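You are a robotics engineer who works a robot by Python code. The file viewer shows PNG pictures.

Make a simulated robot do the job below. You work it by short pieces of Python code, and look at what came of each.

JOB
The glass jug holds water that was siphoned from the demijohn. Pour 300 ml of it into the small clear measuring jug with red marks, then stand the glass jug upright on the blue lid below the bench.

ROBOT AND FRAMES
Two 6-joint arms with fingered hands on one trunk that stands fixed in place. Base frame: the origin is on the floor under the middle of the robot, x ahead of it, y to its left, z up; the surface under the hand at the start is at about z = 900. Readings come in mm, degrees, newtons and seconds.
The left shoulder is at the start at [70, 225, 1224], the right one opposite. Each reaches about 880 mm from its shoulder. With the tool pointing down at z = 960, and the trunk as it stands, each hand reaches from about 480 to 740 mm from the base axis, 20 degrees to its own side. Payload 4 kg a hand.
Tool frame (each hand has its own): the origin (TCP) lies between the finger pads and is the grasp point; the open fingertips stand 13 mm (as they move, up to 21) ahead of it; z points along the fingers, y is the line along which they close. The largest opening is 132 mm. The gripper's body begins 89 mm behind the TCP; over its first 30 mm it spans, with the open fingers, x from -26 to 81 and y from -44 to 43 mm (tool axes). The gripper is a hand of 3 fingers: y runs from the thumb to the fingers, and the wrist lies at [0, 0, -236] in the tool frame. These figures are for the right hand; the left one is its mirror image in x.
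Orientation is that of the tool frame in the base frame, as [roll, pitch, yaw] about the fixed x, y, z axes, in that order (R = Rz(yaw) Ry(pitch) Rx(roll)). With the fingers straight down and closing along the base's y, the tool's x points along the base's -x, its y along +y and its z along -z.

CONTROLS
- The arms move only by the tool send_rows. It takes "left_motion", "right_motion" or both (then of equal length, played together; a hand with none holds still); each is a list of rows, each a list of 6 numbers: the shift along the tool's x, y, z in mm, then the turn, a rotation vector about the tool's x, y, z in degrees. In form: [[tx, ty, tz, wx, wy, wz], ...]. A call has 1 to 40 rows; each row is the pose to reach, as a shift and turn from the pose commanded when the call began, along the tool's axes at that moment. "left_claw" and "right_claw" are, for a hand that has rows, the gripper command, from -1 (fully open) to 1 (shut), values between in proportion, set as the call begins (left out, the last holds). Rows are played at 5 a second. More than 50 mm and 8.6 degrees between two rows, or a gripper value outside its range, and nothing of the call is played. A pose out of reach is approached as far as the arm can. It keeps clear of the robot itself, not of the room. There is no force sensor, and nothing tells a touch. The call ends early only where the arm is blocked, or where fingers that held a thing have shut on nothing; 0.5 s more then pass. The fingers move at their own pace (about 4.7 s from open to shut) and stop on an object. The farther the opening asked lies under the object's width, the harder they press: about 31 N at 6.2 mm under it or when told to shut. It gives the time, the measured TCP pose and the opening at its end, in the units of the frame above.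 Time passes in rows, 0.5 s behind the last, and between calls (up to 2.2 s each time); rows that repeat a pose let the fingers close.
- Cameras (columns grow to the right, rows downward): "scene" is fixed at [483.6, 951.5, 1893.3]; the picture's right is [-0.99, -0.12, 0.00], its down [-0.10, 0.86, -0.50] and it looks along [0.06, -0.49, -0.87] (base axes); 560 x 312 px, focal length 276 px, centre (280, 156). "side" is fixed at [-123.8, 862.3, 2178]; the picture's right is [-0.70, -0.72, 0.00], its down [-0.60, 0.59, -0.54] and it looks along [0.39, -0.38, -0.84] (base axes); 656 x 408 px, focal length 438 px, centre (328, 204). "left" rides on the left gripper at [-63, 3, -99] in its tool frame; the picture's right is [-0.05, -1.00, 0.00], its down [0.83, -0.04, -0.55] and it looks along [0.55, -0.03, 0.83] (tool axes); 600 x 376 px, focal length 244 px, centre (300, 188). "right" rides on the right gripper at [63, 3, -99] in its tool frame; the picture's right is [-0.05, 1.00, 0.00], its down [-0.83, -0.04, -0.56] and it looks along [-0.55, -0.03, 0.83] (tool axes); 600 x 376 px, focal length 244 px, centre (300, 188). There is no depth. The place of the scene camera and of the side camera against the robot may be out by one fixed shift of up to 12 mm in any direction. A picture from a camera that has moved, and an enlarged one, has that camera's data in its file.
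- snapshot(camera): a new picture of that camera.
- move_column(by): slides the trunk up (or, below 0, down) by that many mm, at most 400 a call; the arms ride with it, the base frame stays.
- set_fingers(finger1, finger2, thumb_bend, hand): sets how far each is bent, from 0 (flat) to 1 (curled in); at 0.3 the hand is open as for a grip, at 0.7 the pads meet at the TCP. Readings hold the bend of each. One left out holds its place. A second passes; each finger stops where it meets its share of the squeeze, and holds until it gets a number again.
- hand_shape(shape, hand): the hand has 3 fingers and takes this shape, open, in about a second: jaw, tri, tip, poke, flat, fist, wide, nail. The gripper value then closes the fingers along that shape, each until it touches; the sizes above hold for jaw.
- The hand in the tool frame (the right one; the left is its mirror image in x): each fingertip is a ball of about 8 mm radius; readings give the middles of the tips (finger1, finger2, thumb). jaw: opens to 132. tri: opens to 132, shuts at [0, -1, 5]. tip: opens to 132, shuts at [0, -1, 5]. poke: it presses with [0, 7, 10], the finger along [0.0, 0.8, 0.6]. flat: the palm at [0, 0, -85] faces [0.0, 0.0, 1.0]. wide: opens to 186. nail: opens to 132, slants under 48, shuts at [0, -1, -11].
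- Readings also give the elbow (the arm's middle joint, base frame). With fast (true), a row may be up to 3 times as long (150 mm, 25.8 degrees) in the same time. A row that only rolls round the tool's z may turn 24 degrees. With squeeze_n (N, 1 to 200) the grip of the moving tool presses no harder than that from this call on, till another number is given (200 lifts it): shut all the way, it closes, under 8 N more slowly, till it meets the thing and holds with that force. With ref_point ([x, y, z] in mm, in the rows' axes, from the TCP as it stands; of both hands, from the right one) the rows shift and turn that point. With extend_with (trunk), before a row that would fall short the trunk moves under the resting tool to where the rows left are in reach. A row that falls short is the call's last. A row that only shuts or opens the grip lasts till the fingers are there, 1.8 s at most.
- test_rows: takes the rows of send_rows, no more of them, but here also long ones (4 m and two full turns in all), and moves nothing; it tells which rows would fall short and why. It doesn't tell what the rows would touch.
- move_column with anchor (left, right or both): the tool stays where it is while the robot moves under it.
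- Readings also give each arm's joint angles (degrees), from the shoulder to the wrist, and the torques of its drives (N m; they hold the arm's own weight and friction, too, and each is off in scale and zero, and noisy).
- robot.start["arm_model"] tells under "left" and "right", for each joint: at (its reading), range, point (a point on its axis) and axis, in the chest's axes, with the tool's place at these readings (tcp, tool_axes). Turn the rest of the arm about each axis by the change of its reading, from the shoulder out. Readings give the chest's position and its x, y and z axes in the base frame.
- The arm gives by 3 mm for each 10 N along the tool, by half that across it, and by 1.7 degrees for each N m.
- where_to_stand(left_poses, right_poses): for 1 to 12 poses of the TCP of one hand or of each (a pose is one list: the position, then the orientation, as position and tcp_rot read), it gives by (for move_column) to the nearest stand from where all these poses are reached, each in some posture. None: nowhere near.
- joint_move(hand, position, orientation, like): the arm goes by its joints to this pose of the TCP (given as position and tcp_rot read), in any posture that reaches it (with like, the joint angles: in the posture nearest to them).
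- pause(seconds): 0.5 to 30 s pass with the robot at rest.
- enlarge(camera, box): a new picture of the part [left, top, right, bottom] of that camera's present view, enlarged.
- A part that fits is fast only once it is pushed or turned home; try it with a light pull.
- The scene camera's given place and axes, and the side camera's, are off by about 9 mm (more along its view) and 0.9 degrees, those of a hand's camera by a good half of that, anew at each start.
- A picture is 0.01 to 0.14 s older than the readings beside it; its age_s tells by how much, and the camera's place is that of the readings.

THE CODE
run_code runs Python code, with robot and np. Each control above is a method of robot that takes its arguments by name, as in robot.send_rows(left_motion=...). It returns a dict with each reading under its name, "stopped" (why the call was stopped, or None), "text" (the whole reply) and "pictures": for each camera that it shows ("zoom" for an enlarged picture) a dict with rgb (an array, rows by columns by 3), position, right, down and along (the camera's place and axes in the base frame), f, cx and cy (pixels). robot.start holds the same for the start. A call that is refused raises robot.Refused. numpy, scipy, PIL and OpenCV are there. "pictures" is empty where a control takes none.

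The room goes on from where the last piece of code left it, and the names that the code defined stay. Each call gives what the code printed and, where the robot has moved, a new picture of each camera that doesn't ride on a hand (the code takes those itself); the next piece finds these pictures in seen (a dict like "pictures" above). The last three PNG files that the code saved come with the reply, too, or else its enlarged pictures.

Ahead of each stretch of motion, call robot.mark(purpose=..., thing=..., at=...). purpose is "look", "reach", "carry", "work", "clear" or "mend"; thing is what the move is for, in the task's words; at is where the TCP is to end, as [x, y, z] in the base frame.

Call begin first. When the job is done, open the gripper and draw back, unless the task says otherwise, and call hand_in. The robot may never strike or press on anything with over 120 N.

Request:
begin()

```text
The code runs in /workdir/runs/start0.
time_s: 0.0
left_position: [547.8, 223.8, 1240.3]
left_tcp_rot: [180.0, -0.2, 180.0]
left_gripper_width: 131.8
left_shape: jaw
left_bend: [0.3, 0.3, 0.3]
left_fingertips: [[-12.1, 74.0, 5.2], [11.8, 73.7, 5.4], [-0.3, -75.0, 3.8]]
left_joint angles: [161.2, 0.0, 0.0, 82.5, 0.0, -77.7, 90.0]
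left_joint torques: [12.38, -0.04, 0.21, -6.41, -0.05, 0.04, 0.1]
left_elbow: [201.8, 228.5, 1522.7]
right_position: [547.6, -225.4, 1240.8]
right_tcp_rot: [-179.9, -0.1, 180.0]
right_gripper_width: 132.0
right_shape: jaw
right_bend: [0.3, 0.3, 0.3]
right_fingertips: [[11.8, 74.3, 4.9], [-12.3, 74.3, 5.0], [-0.2, -75.2, 4.8]]
right_joint angles: [161.2, 0.0, 0.0, 82.4, 0.0, -77.8, -90.0]
right_joint torques: [13.0, -1.56, -0.69, -6.67, 0.05, 0.03, 0.14]
right_elbow: [199.3, -222.2, 1519.6]
trunk travel left (down, up): [-757.0, 83.0]
chest position: [23.2, -0.8, 1224.3]
chest axes: [[0.9998, 0.0, -0.0191], [0.0, 1.0, 0.0], [0.0191, 0.0, 0.9998]]
at 0 s; pictures: scene, side
```

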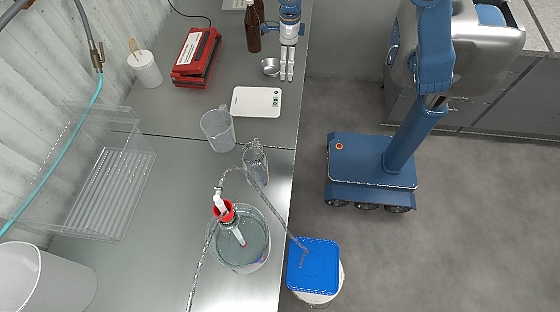

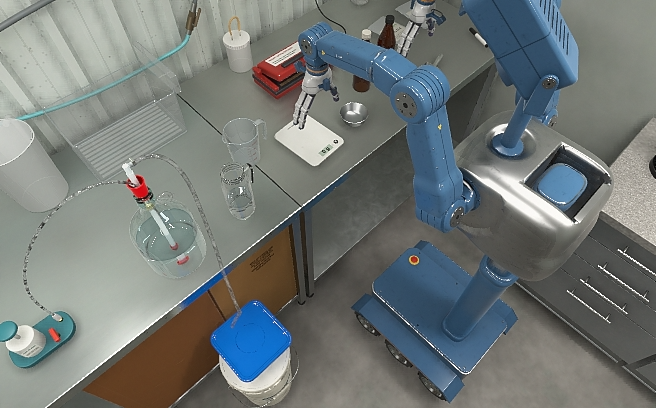

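```python
from PIL import Image
import json
def save(p,name,scale=1):
    im=Image.fromarray(np.asarray(p['rgb']).astype(np.uint8))
    if scale!=1: im=im.resize((int(im.width*scale),int(im.height*scale)),Image.LANCZOS)
    im.save(name)
print(robot.start.keys())
print(robot.start['arm_model'])
P={}
for c in ['left','right']:
    r=robot.snapshot(camera=c)
    P[c]=r['pictures'][c]
    print({k:v for k,v in P[c].items() if k!='rgb'})
    save(P[c],c+'.png',2)
r=robot.enlarge(camera='side',box=[190,100,350,235])
z=r['pictures']['zoom']; print(z['rgb'].shape,{k:v for k,v in z.items() if k!='rgb'})
save(z,'z.png')
```

```text
dict_keys(['stopped', 'text', 'time_s', 'left_position', 'left_tcp_rot', 'left_gripper_width', 'left_shape', 'left_bend', 'left_fingertips', 'left_joint angles', 'left_joint torques', 'left_elbow', 'right_position', 'right_tcp_rot', 'right_gripper_width', 'right_shape', 'right_bend', 'right_fingertips', 'right_joint angles', 'right_joint torques', 'right_elbow', 'trunk travel left (down, up)', 'chest position', 'chest axes', 'pictures', 'arm_model'])
{'left': {'at': [161.21, 0.01, 0.0, 82.54, 0.0, -77.66, 90.0], 'range': [[-66.0, 170.0], [-23.0, 147.0], [0.0, 0.0], [2.0, 144.0], [-164.0, 164.0], [-115.0, 115.0], [-172.0, 172.0]], 'point': [[46.6, 155.0, 1.3], [46.6, 225.0, 1.3], [76.0, 225.0, 93.5], [173.2, 225.0, 299.5], [278.5, 225.0, 311.0], [490.9, 225.0, 272.6], [492.9, 225.0, 217.7]], 'axis': [[0.0, -1.0, 0.0], [-0.9527, 0.0, 0.3039], [0.0, 0.0, 0.0], [0.0, 1.0, -0.0001], [-0.9841, 0.0, 0.1777], [0.0, -1.0, 0.0001], [-0.0368, 0.0001, 0.9993]], 'slides': [False, False, False, False, False, False, False], 'tcp': [499.6, 225.0, 36.4], 'tool_axes': [[-0.9993, 0.0, -0.0368], [0.0, 1.0, -0.0001], [0.0368, -0.0001, -0.9993]]}, 'right': {'at': [161.23,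 0.0, 0.0, 82.37, 0.0, -77.85, -90.0], 'range': [[-66.0, 170.0], [-23.0, 147.0], [0.0, 0.0], [2.0, 144.0], [-164.0, 164.0], [-115.0, 115.0], [-172.0, 172.0]], 'point': [[46.6, -155.0, 1.3], [46.6, -225.0, 1.3], [75.9, -225.0, 93.5], [173.1, -225.0, 299.6], [278.3, -225.0, 311.4], [490.9, -225.0, 273.8], [492.9, -225.0, 218.8]], 'axis': [[0.0, -1.0, 0.0], [0.9528, 0.0, -0.3035], [0.0, 0.0, 0.0], [0.0, 1.0, 0.0], [0.9847, 0.0, -0.1744], [0.0, -1.0, 0.0], [0.0368, 0.0, -0.9993]], 'slides': [False, False, False, False, False, False, False], 'tcp': [499.6, -225.0, 37.6], 'tool_axes': [[-0.9993, 0.0, -0.0368], [0.0, 1.0, 0.0], [0.0368, 0.0, -0.9993]]}}
{'position': array([ 609.3,  227.6, 1338. ]), 'right': array([ 5.220e-02, -9.987e-01,  3.000e-04]), 'down': array([-0.8294, -0.0432,  0.5569]), 'along': array([-0.5562, -0.0293, -0.8305]), 'f': 244.2, 'cx': 300.0, 'cy': 188.0, 'age_s': 0.039}
{'position': array([ 485.3, -220.3, 1339.1]), 'right': array([0.0517, 0.9986, 0.0019]), 'down': array([ 0.8308, -0.044 ,  0.5547]), 'along': array([ 0.5541, -0.0271, -0.8321]), 'f': 244.2, 'cx': 300.0, 'cy': 188.0, 'age_s': 0.036}
(408, 656, 3) {'position': array([-123.8,  862.3, 2178. ]), 'right': array([-0.6987, -0.7154,  0.    ]), 'down': array([-0.6024,  0.5884, -0.5393]), 'along': array([ 0.3858, -0.3768, -0.8421]), 'f': 1323.3, 'cx': 503.3, 'cy': 314.3, 'age_s': 0.074}
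at 0 s; pictures: left.png, right.png, z.png
```

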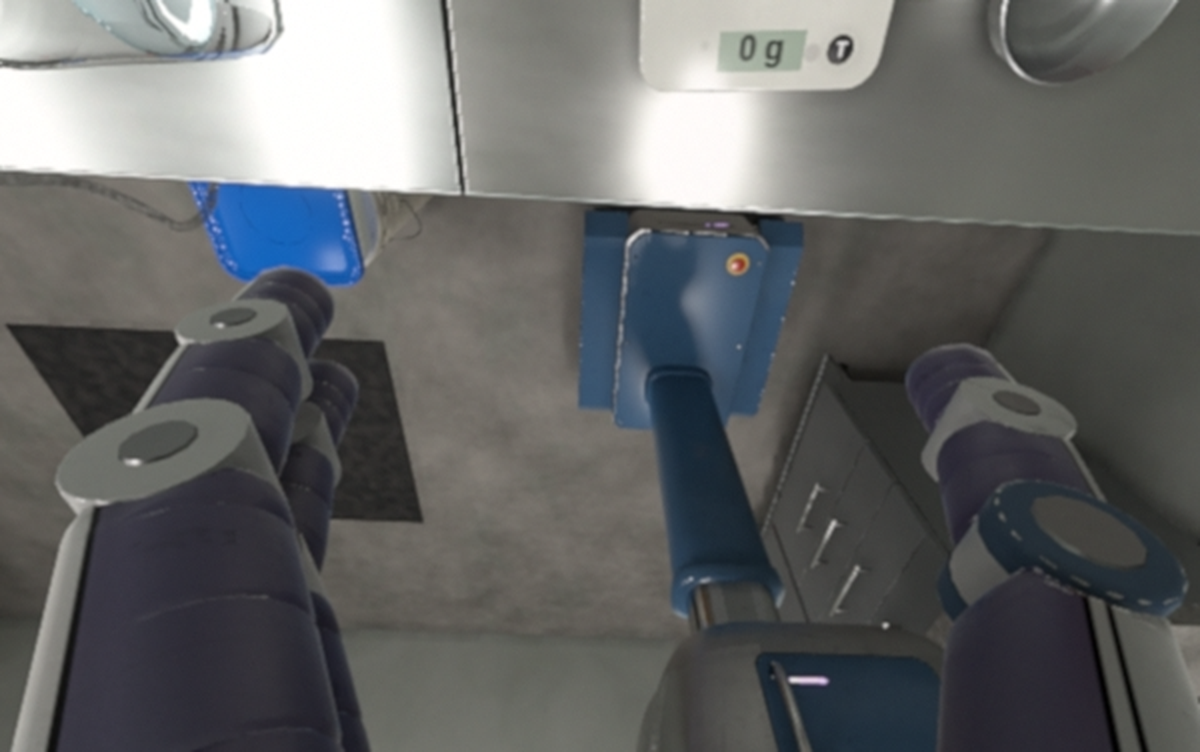

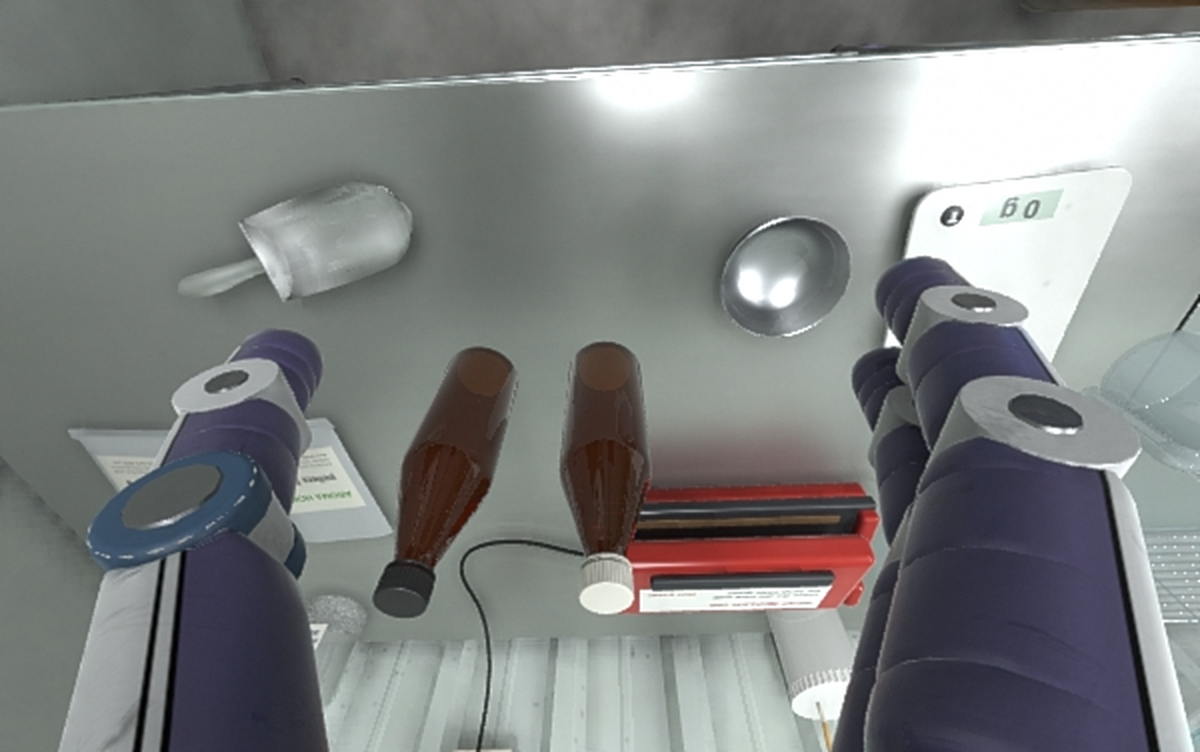

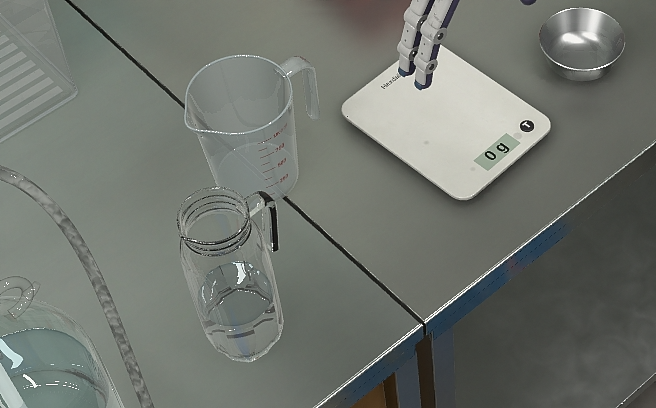

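```python
Z={}
def zoom(cam,box,name,scale=1.5):
    r=robot.enlarge(camera=cam,box=box)
    z=r['pictures']['zoom']; Z[name]=z
    print(name,z['rgb'].shape,z['f'],z['cx'],z['cy'])
    save(z,name+'.png',scale)
    return z
zoom('side',[190,108,300,176],'s_meas',2)
zoom('side',[182,156,292,224],'s_glass',2)
zoom('scene',[180,100,320,190],'c_both',2)
```

```text
s_meas (408, 656, 3) 2611.2 823.0 573.7
s_glass (408, 656, 3) 2611.2 870.7 287.5
c_both (312, 560, 3) 955.2 384.0 194.1
at 0 s; pictures: s_meas.png, s_glass.png, c_both.png
```

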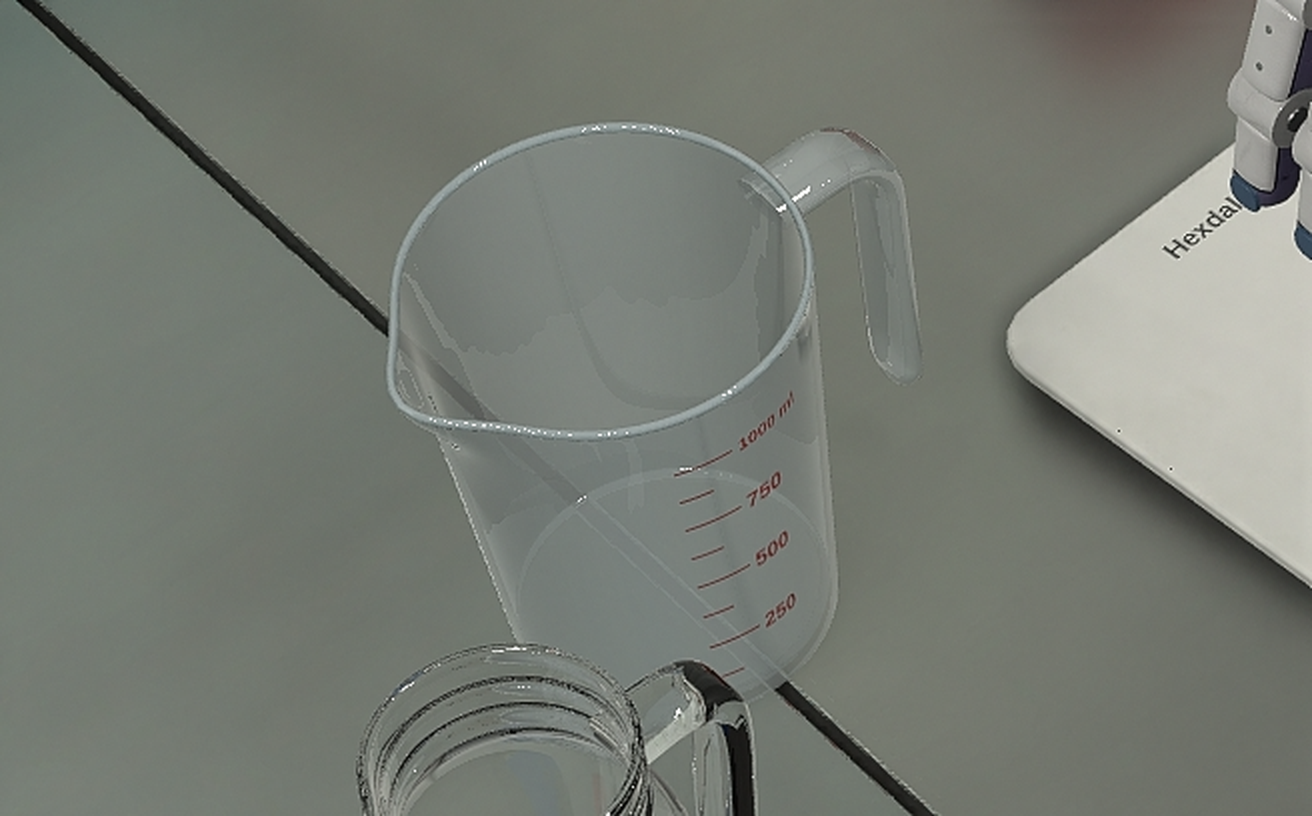

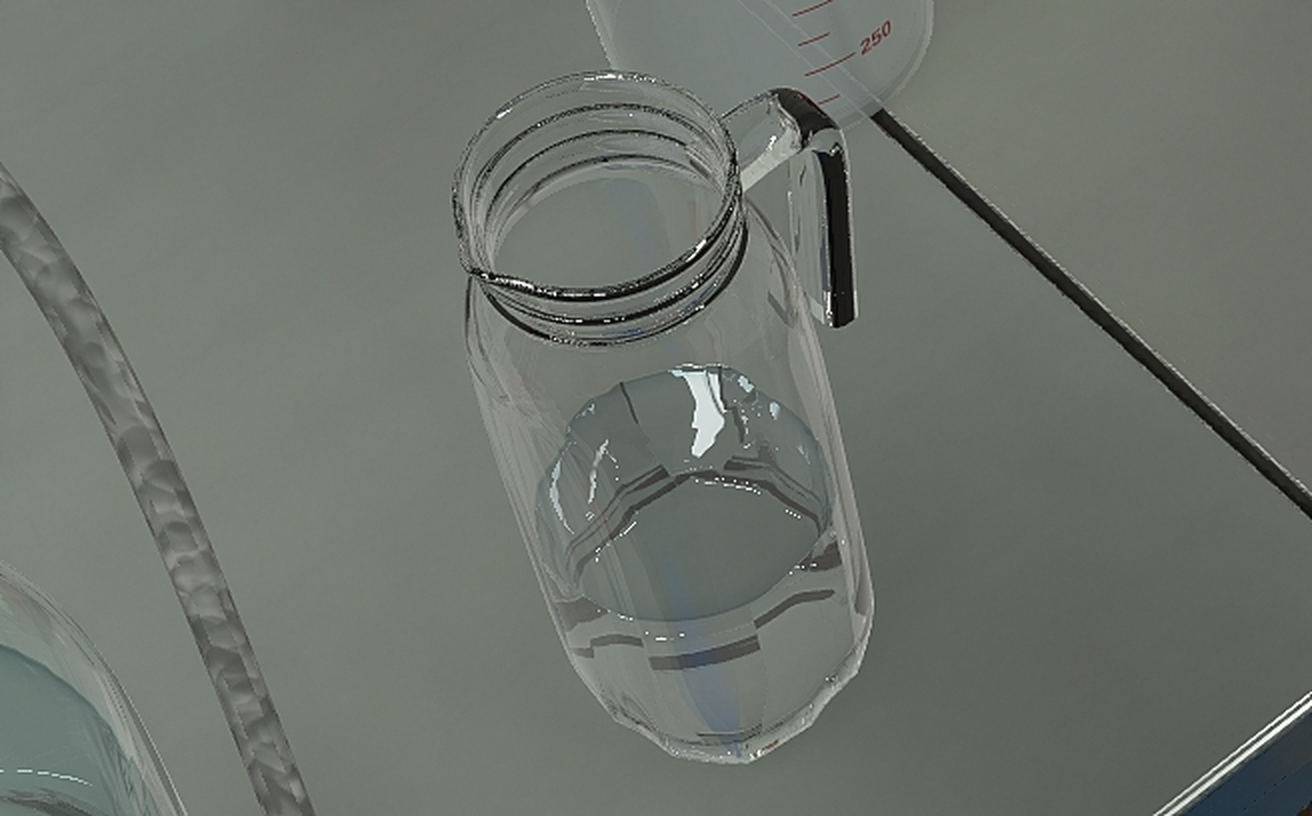

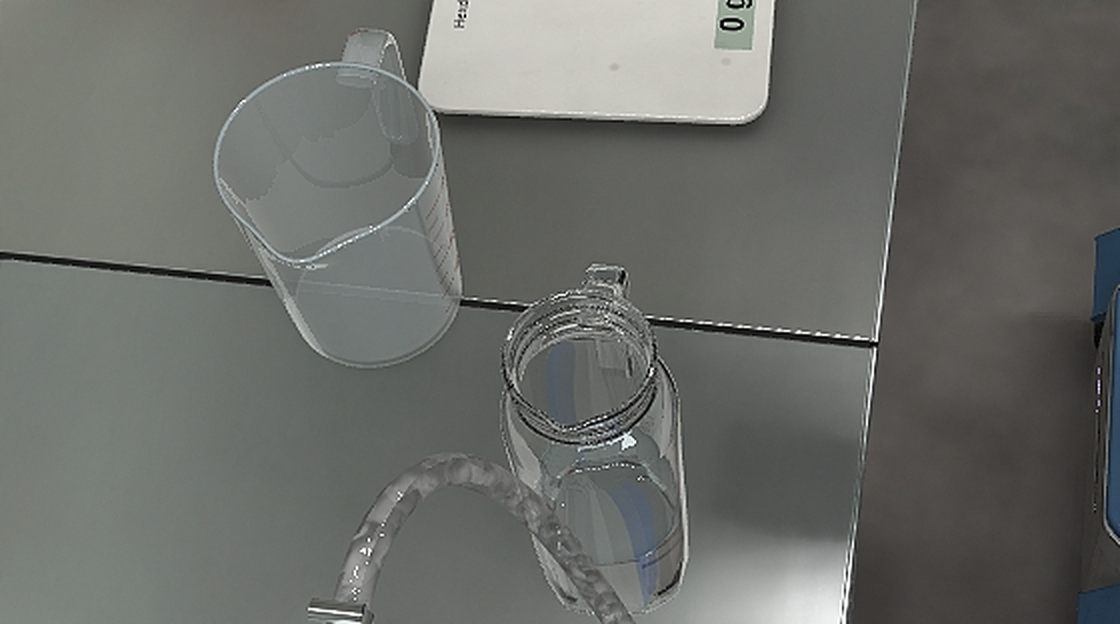

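```python
zoom('scene',[208,134,302,186],'c_glass',2)
zoom('scene',[172,103,266,155],'c_meas',2)
zoom('scene',[190,160,360,312],'c_lid',2)
```

```text
c_glass (312, 560, 3) 1641.6 428.9 132.2
c_meas (312, 560, 3) 1641.6 643.4 316.9
c_lid (312, 560, 3) 565.6 290.3 -8.2
at 0 s; pictures: c_glass.png, c_meas.png, c_lid.png
```

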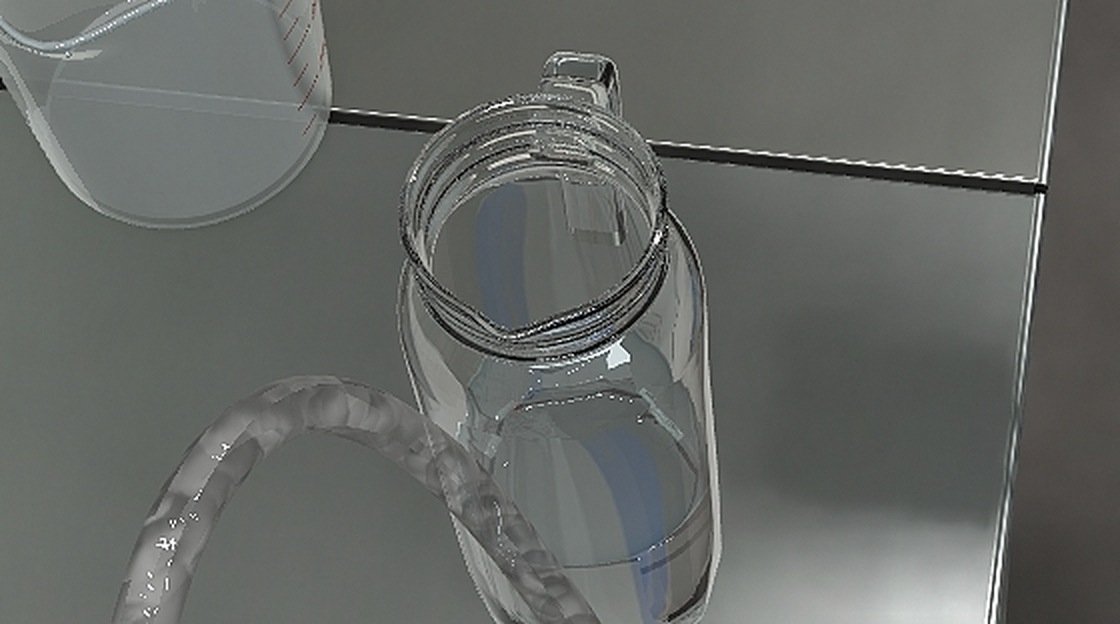

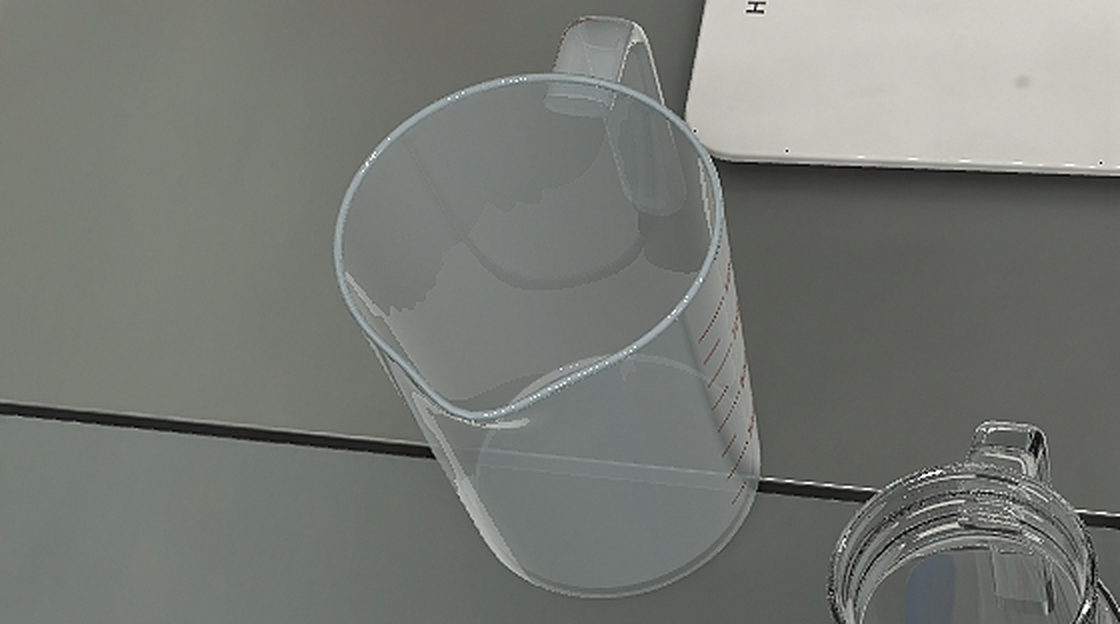

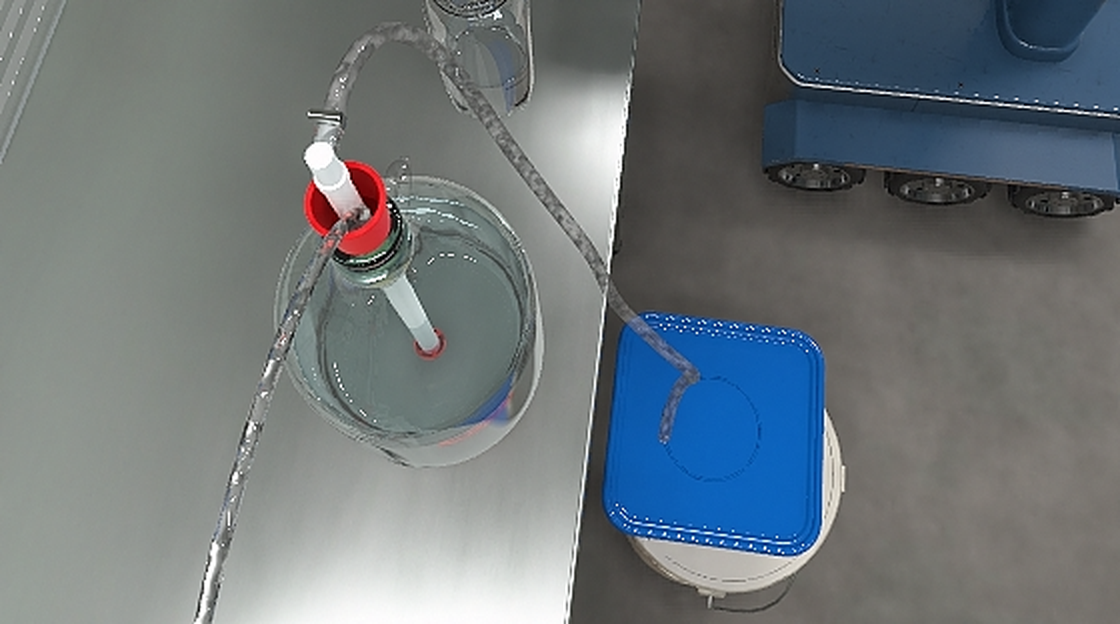

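```python
zoom('side',[170,280,340,408],'s_lid',2)
zoom('side',[80,140,330,340],'s_hose',2)
save(robot.start['pictures']['side'],'side.png',2)
```

```text
s_lid (408, 656, 3) 1395.6 560.7 -242.2
s_hose (408, 656, 3) 893.2 578.9 130.6
at 0 s; pictures: s_lid.png, s_hose.png, side.png
```

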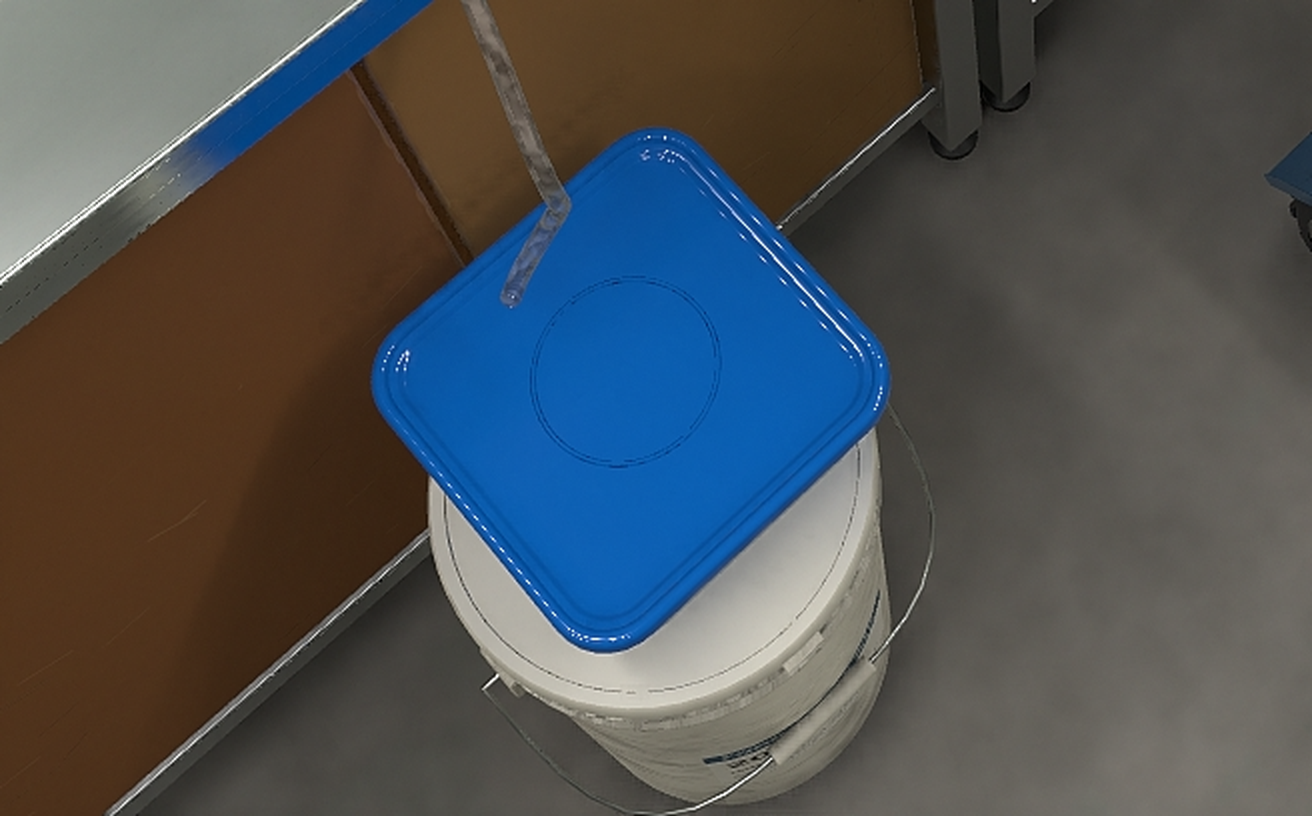

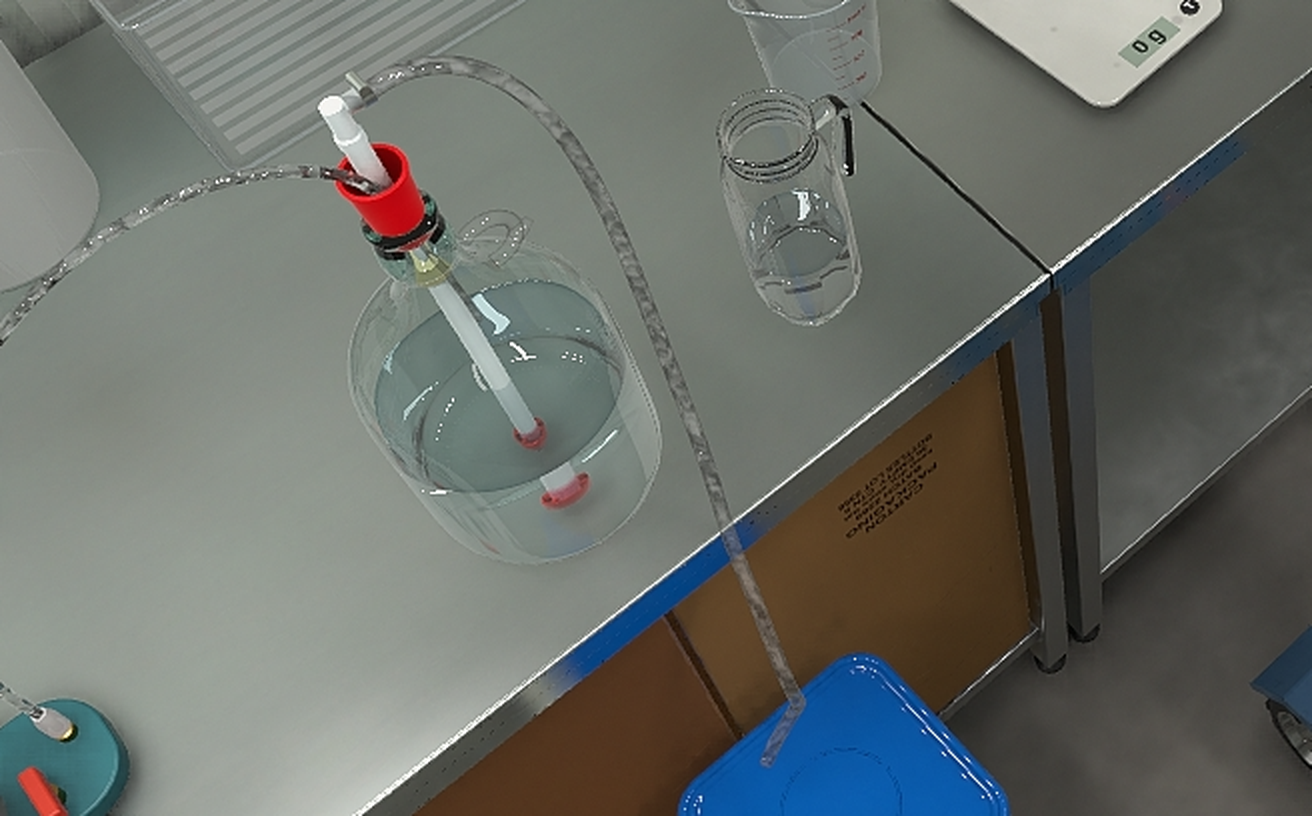

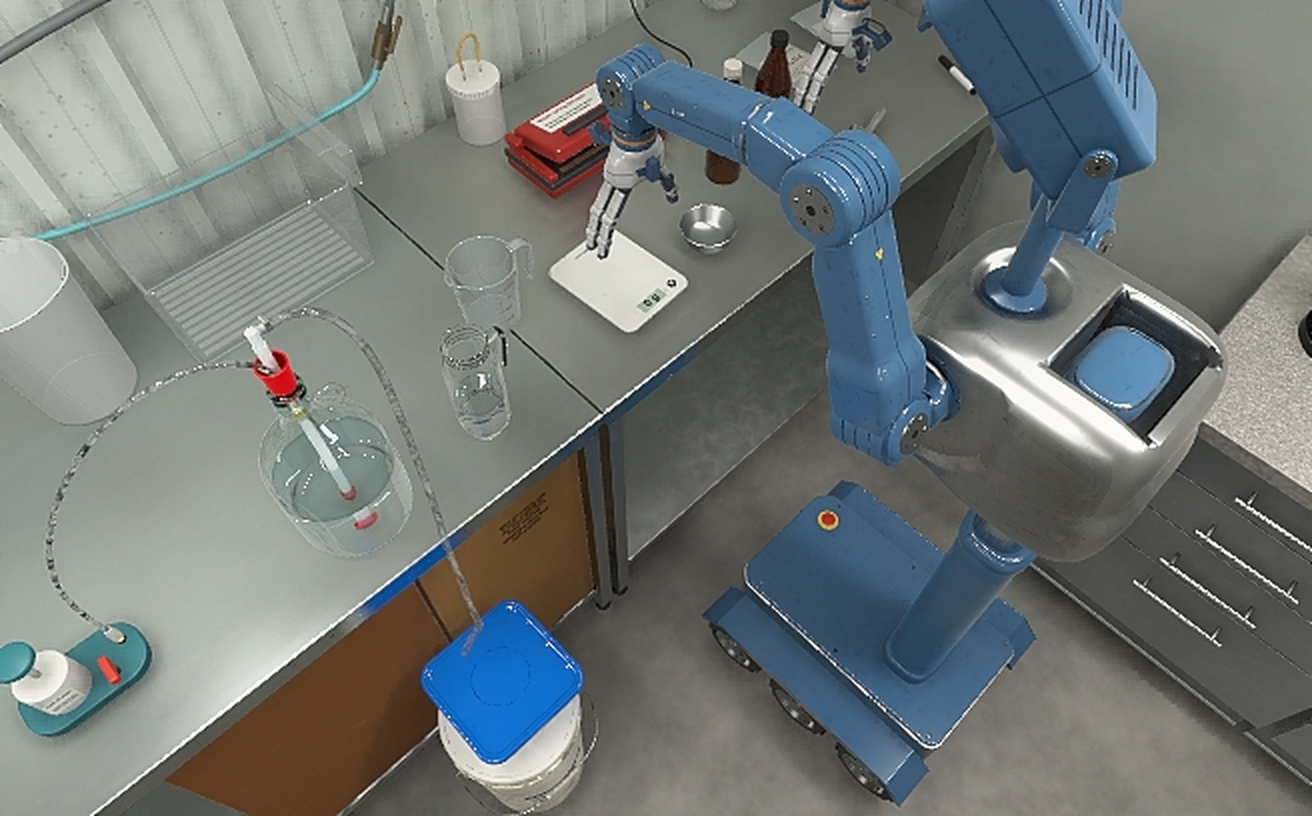

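```python
from scipy.spatial.transform import Rotation as Rot
from scipy.optimize import least_squares
import cv2
np.set_printoptions(precision=1,suppress=True,linewidth=160)
def ray(p,u,v,s=2):
    u=u/s;v=v/s
    d=np.array(p['along'])+np.array(p['right'])*(u-p['cx'])/p['f']+np.array(p['down'])*(v-p['cy'])/p['f']
    return np.array(p['position'],float),d/np.linalg.norm(d)
def proj(p,X,s=2):
    X=np.atleast_2d(X)-np.array(p['position'])
    z=X@p['along']
    return np.stack([(X@p['right'])/z*p['f']+p['cx'],(X@p['down'])/z*p['f']+p['cy']],1)*s
def tri(*rays):
    A=np.zeros((3,3));b=np.zeros(3)
    for o,d in rays:
        M=np.eye(3)-np.outer(d,d);A+=M;b+=M@o
    X=np.linalg.solve(A,b)
    return X,np.array([np.linalg.norm(np.cross(X-o,d)) for o,d in rays])
def onz(r,z):
    o,d=r;return o+d*(z-o[2])/d[2]
print('seam front',tri(ray(Z['c_glass'],1040,188),ray(Z['s_hose'],1050,272),ray(P['left'],463,193)))
print('glass spout',tri(ray(Z['c_glass'],505,337),ray(Z['s_glass'],470,270)))
print('meas spout',tri(ray(Z['c_meas'],472,416),ray(Z['s_meas'],398,403)))
print('lid centre',tri(ray(Z['c_lid'],712,428),ray(Z['s_lid'],626,372)))
print('hose end',tri(ray(Z['c_lid'],664,440),ray(Z['s_lid'],510,299)))
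print('hose kink',tri(ray(Z['c_lid'],695,376),ray(Z['s_lid'],560,206)))
print('siphon top',tri(ray(Z['c_lid'],319,155),ray(Z['s_hose'],331,106)))
zoom('side',[260,70,370,138],'s_lh',2)
zoom('side',[355,0,465,68],'s_rh',2)
zoom('scene',[225,55,325,120],'c_rh',2)
```

```text
seam front (array([502.3, 351.9, 902.3]), array([10.9, 18.7, 12.2]))
glass spout (array([ 621.4,  563.9, 1155.5]), array([0.6, 0.6]))
meas spout (array([ 784.9,  450.1, 1089.1]), array([0.1, 0.1]))
lid centre (array([370.1, 755.7, 647.8]), array([1.4, 1.4]))
hose end (array([422.1, 781.1, 711.5]), array([0.1, 0.1]))
hose kink (array([403.6, 739.1, 815.4]), array([1.2, 1.2]))
siphon top (array([ 631.6,  768.8, 1387. ]), array([3., 3.]))
s_lh (408, 656, 3) 2611.2 405.5 800.4
s_rh (408, 656, 3) 2611.2 -161.0 1216.6
c_rh (312, 560, 3) 1322.6 304.0 484.8
at 0 s; pictures: s_lh.png, s_rh.png, c_rh.png
```

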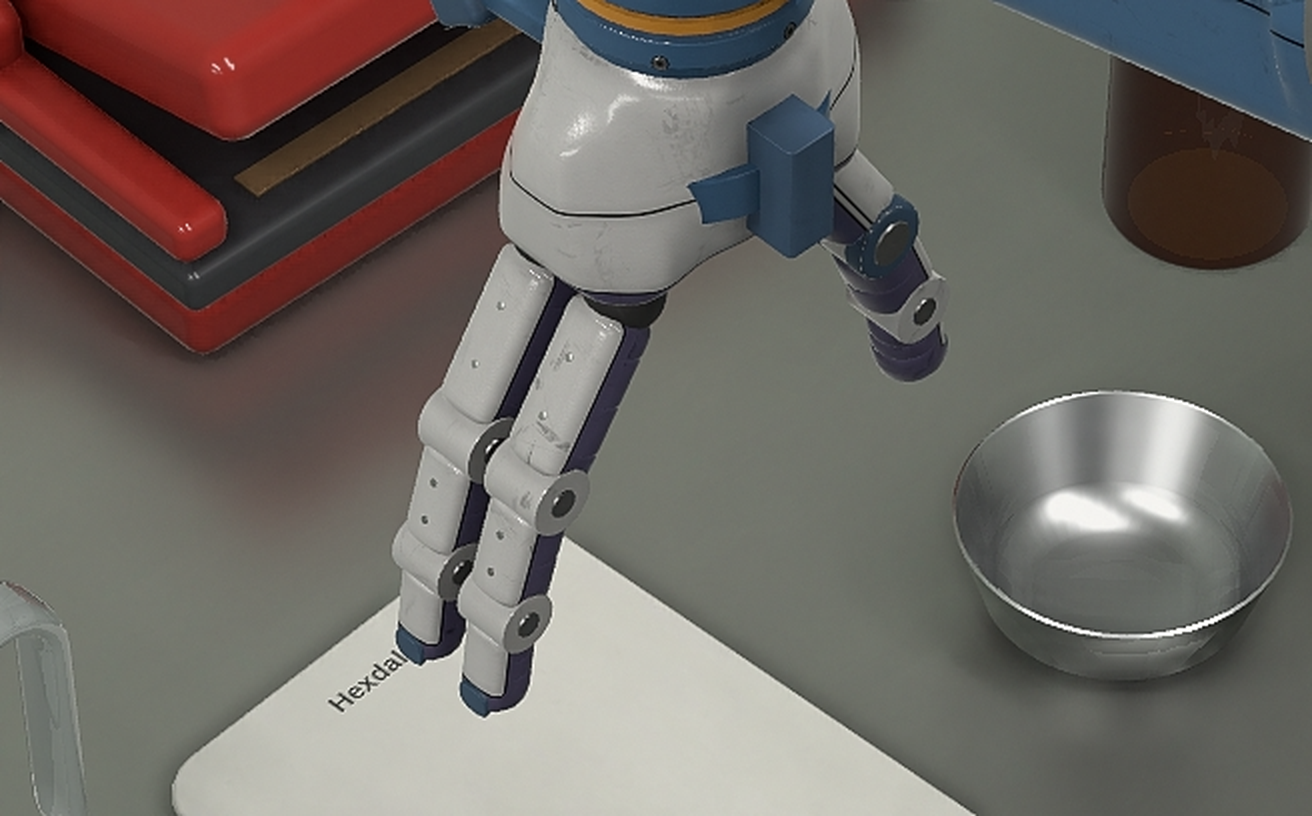

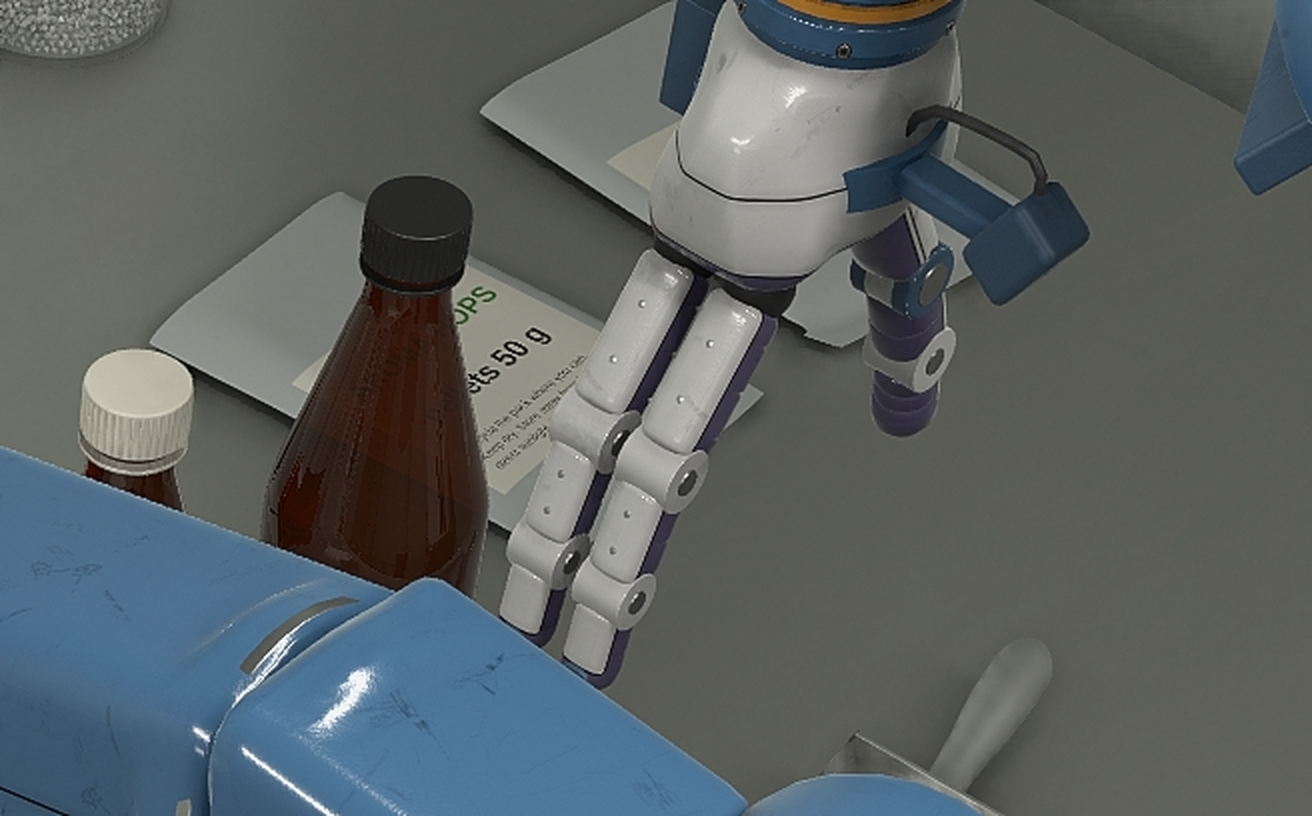

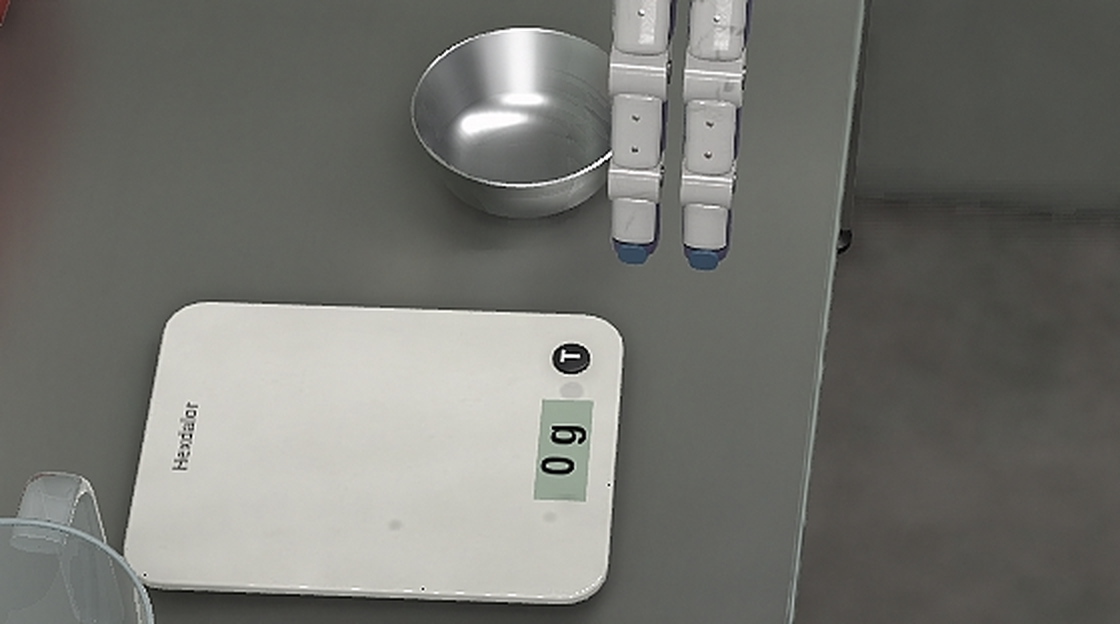

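```python
zoom('side',[262,112,372,180],'s_scale',2)
zoom('left',[200,0,400,125],'l_scale',2)
zoom('right',[400,50,600,175],'r_scale',2)
```

```text
s_scale (408, 656, 3) 2611.2 393.6 549.9
l_scale (376, 600, 3) 732.7 300.0 564.0
r_scale (376, 600, 3) 732.7 -300.0 414.5
at 0 s; pictures: s_scale.png, l_scale.png, r_scale.png
```

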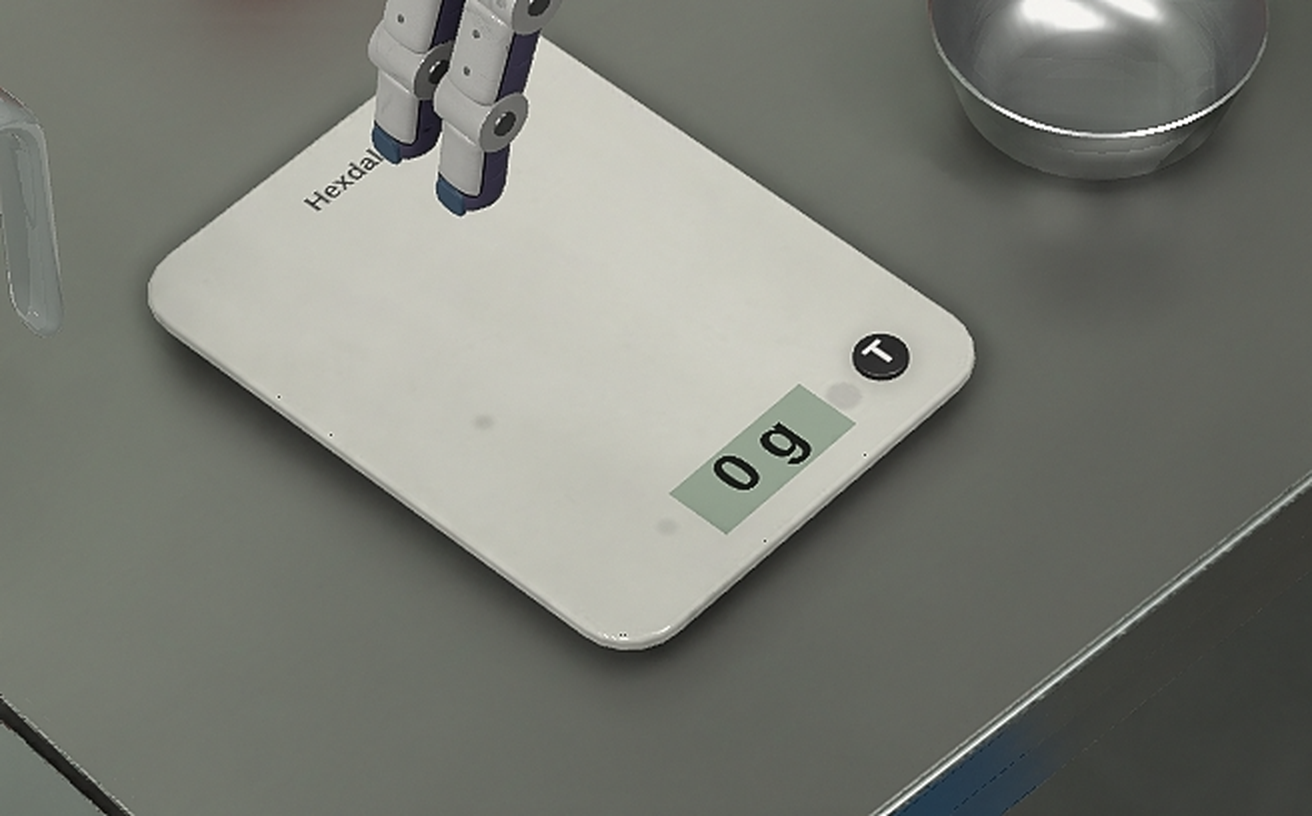

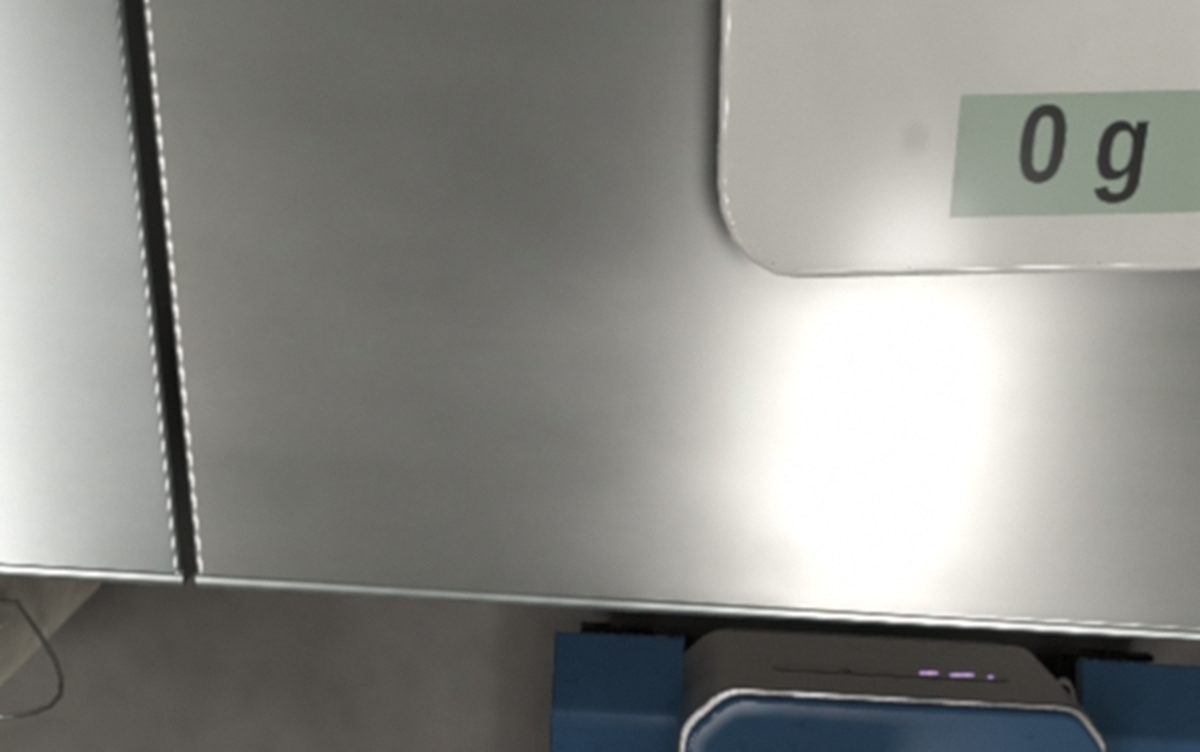

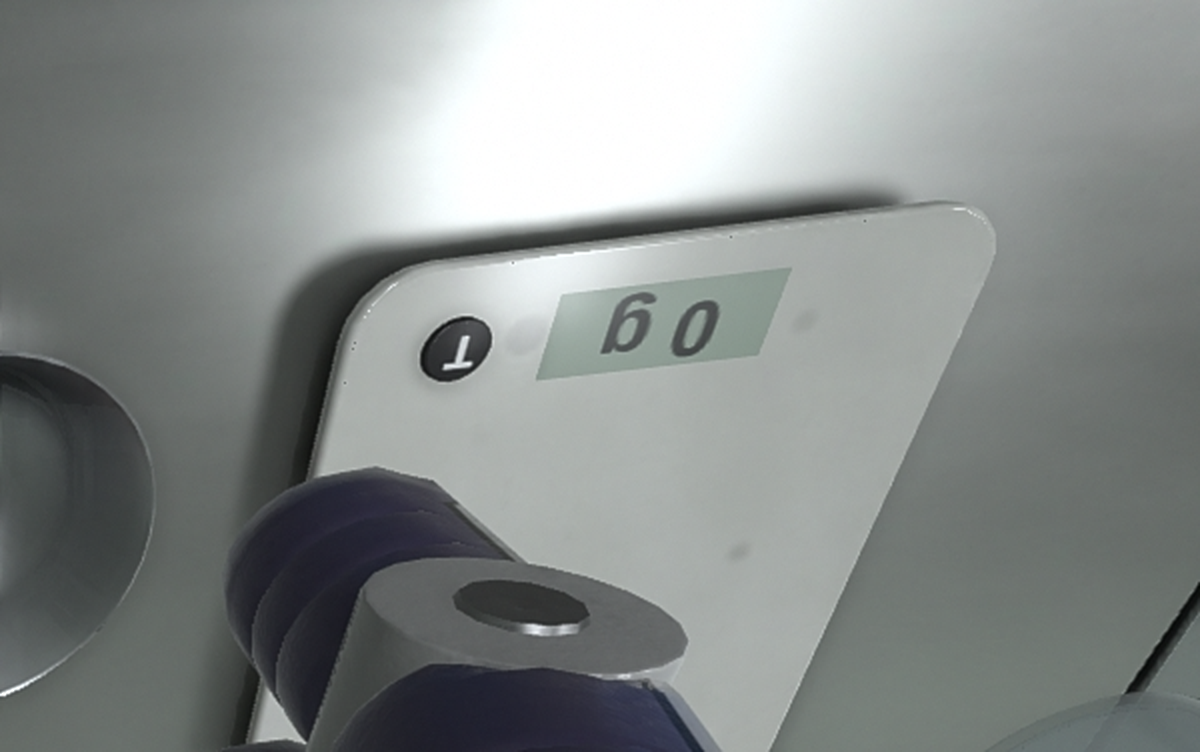

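```python
zoom('left',[0,0,250,157],'l_lid',2)
zoom('side',[290,180,450,280],'s_base',2)
zoom('scene',[270,120,364,172],'c_base',2)
```

```text
l_lid (376, 600, 3) 584.9 718.5 450.2
s_base (408, 656, 3) 1786.4 156.6 97.9
c_base (312, 560, 3) 1641.6 59.6 215.6
at 0 s; pictures: l_lid.png, s_base.png, c_base.png
```

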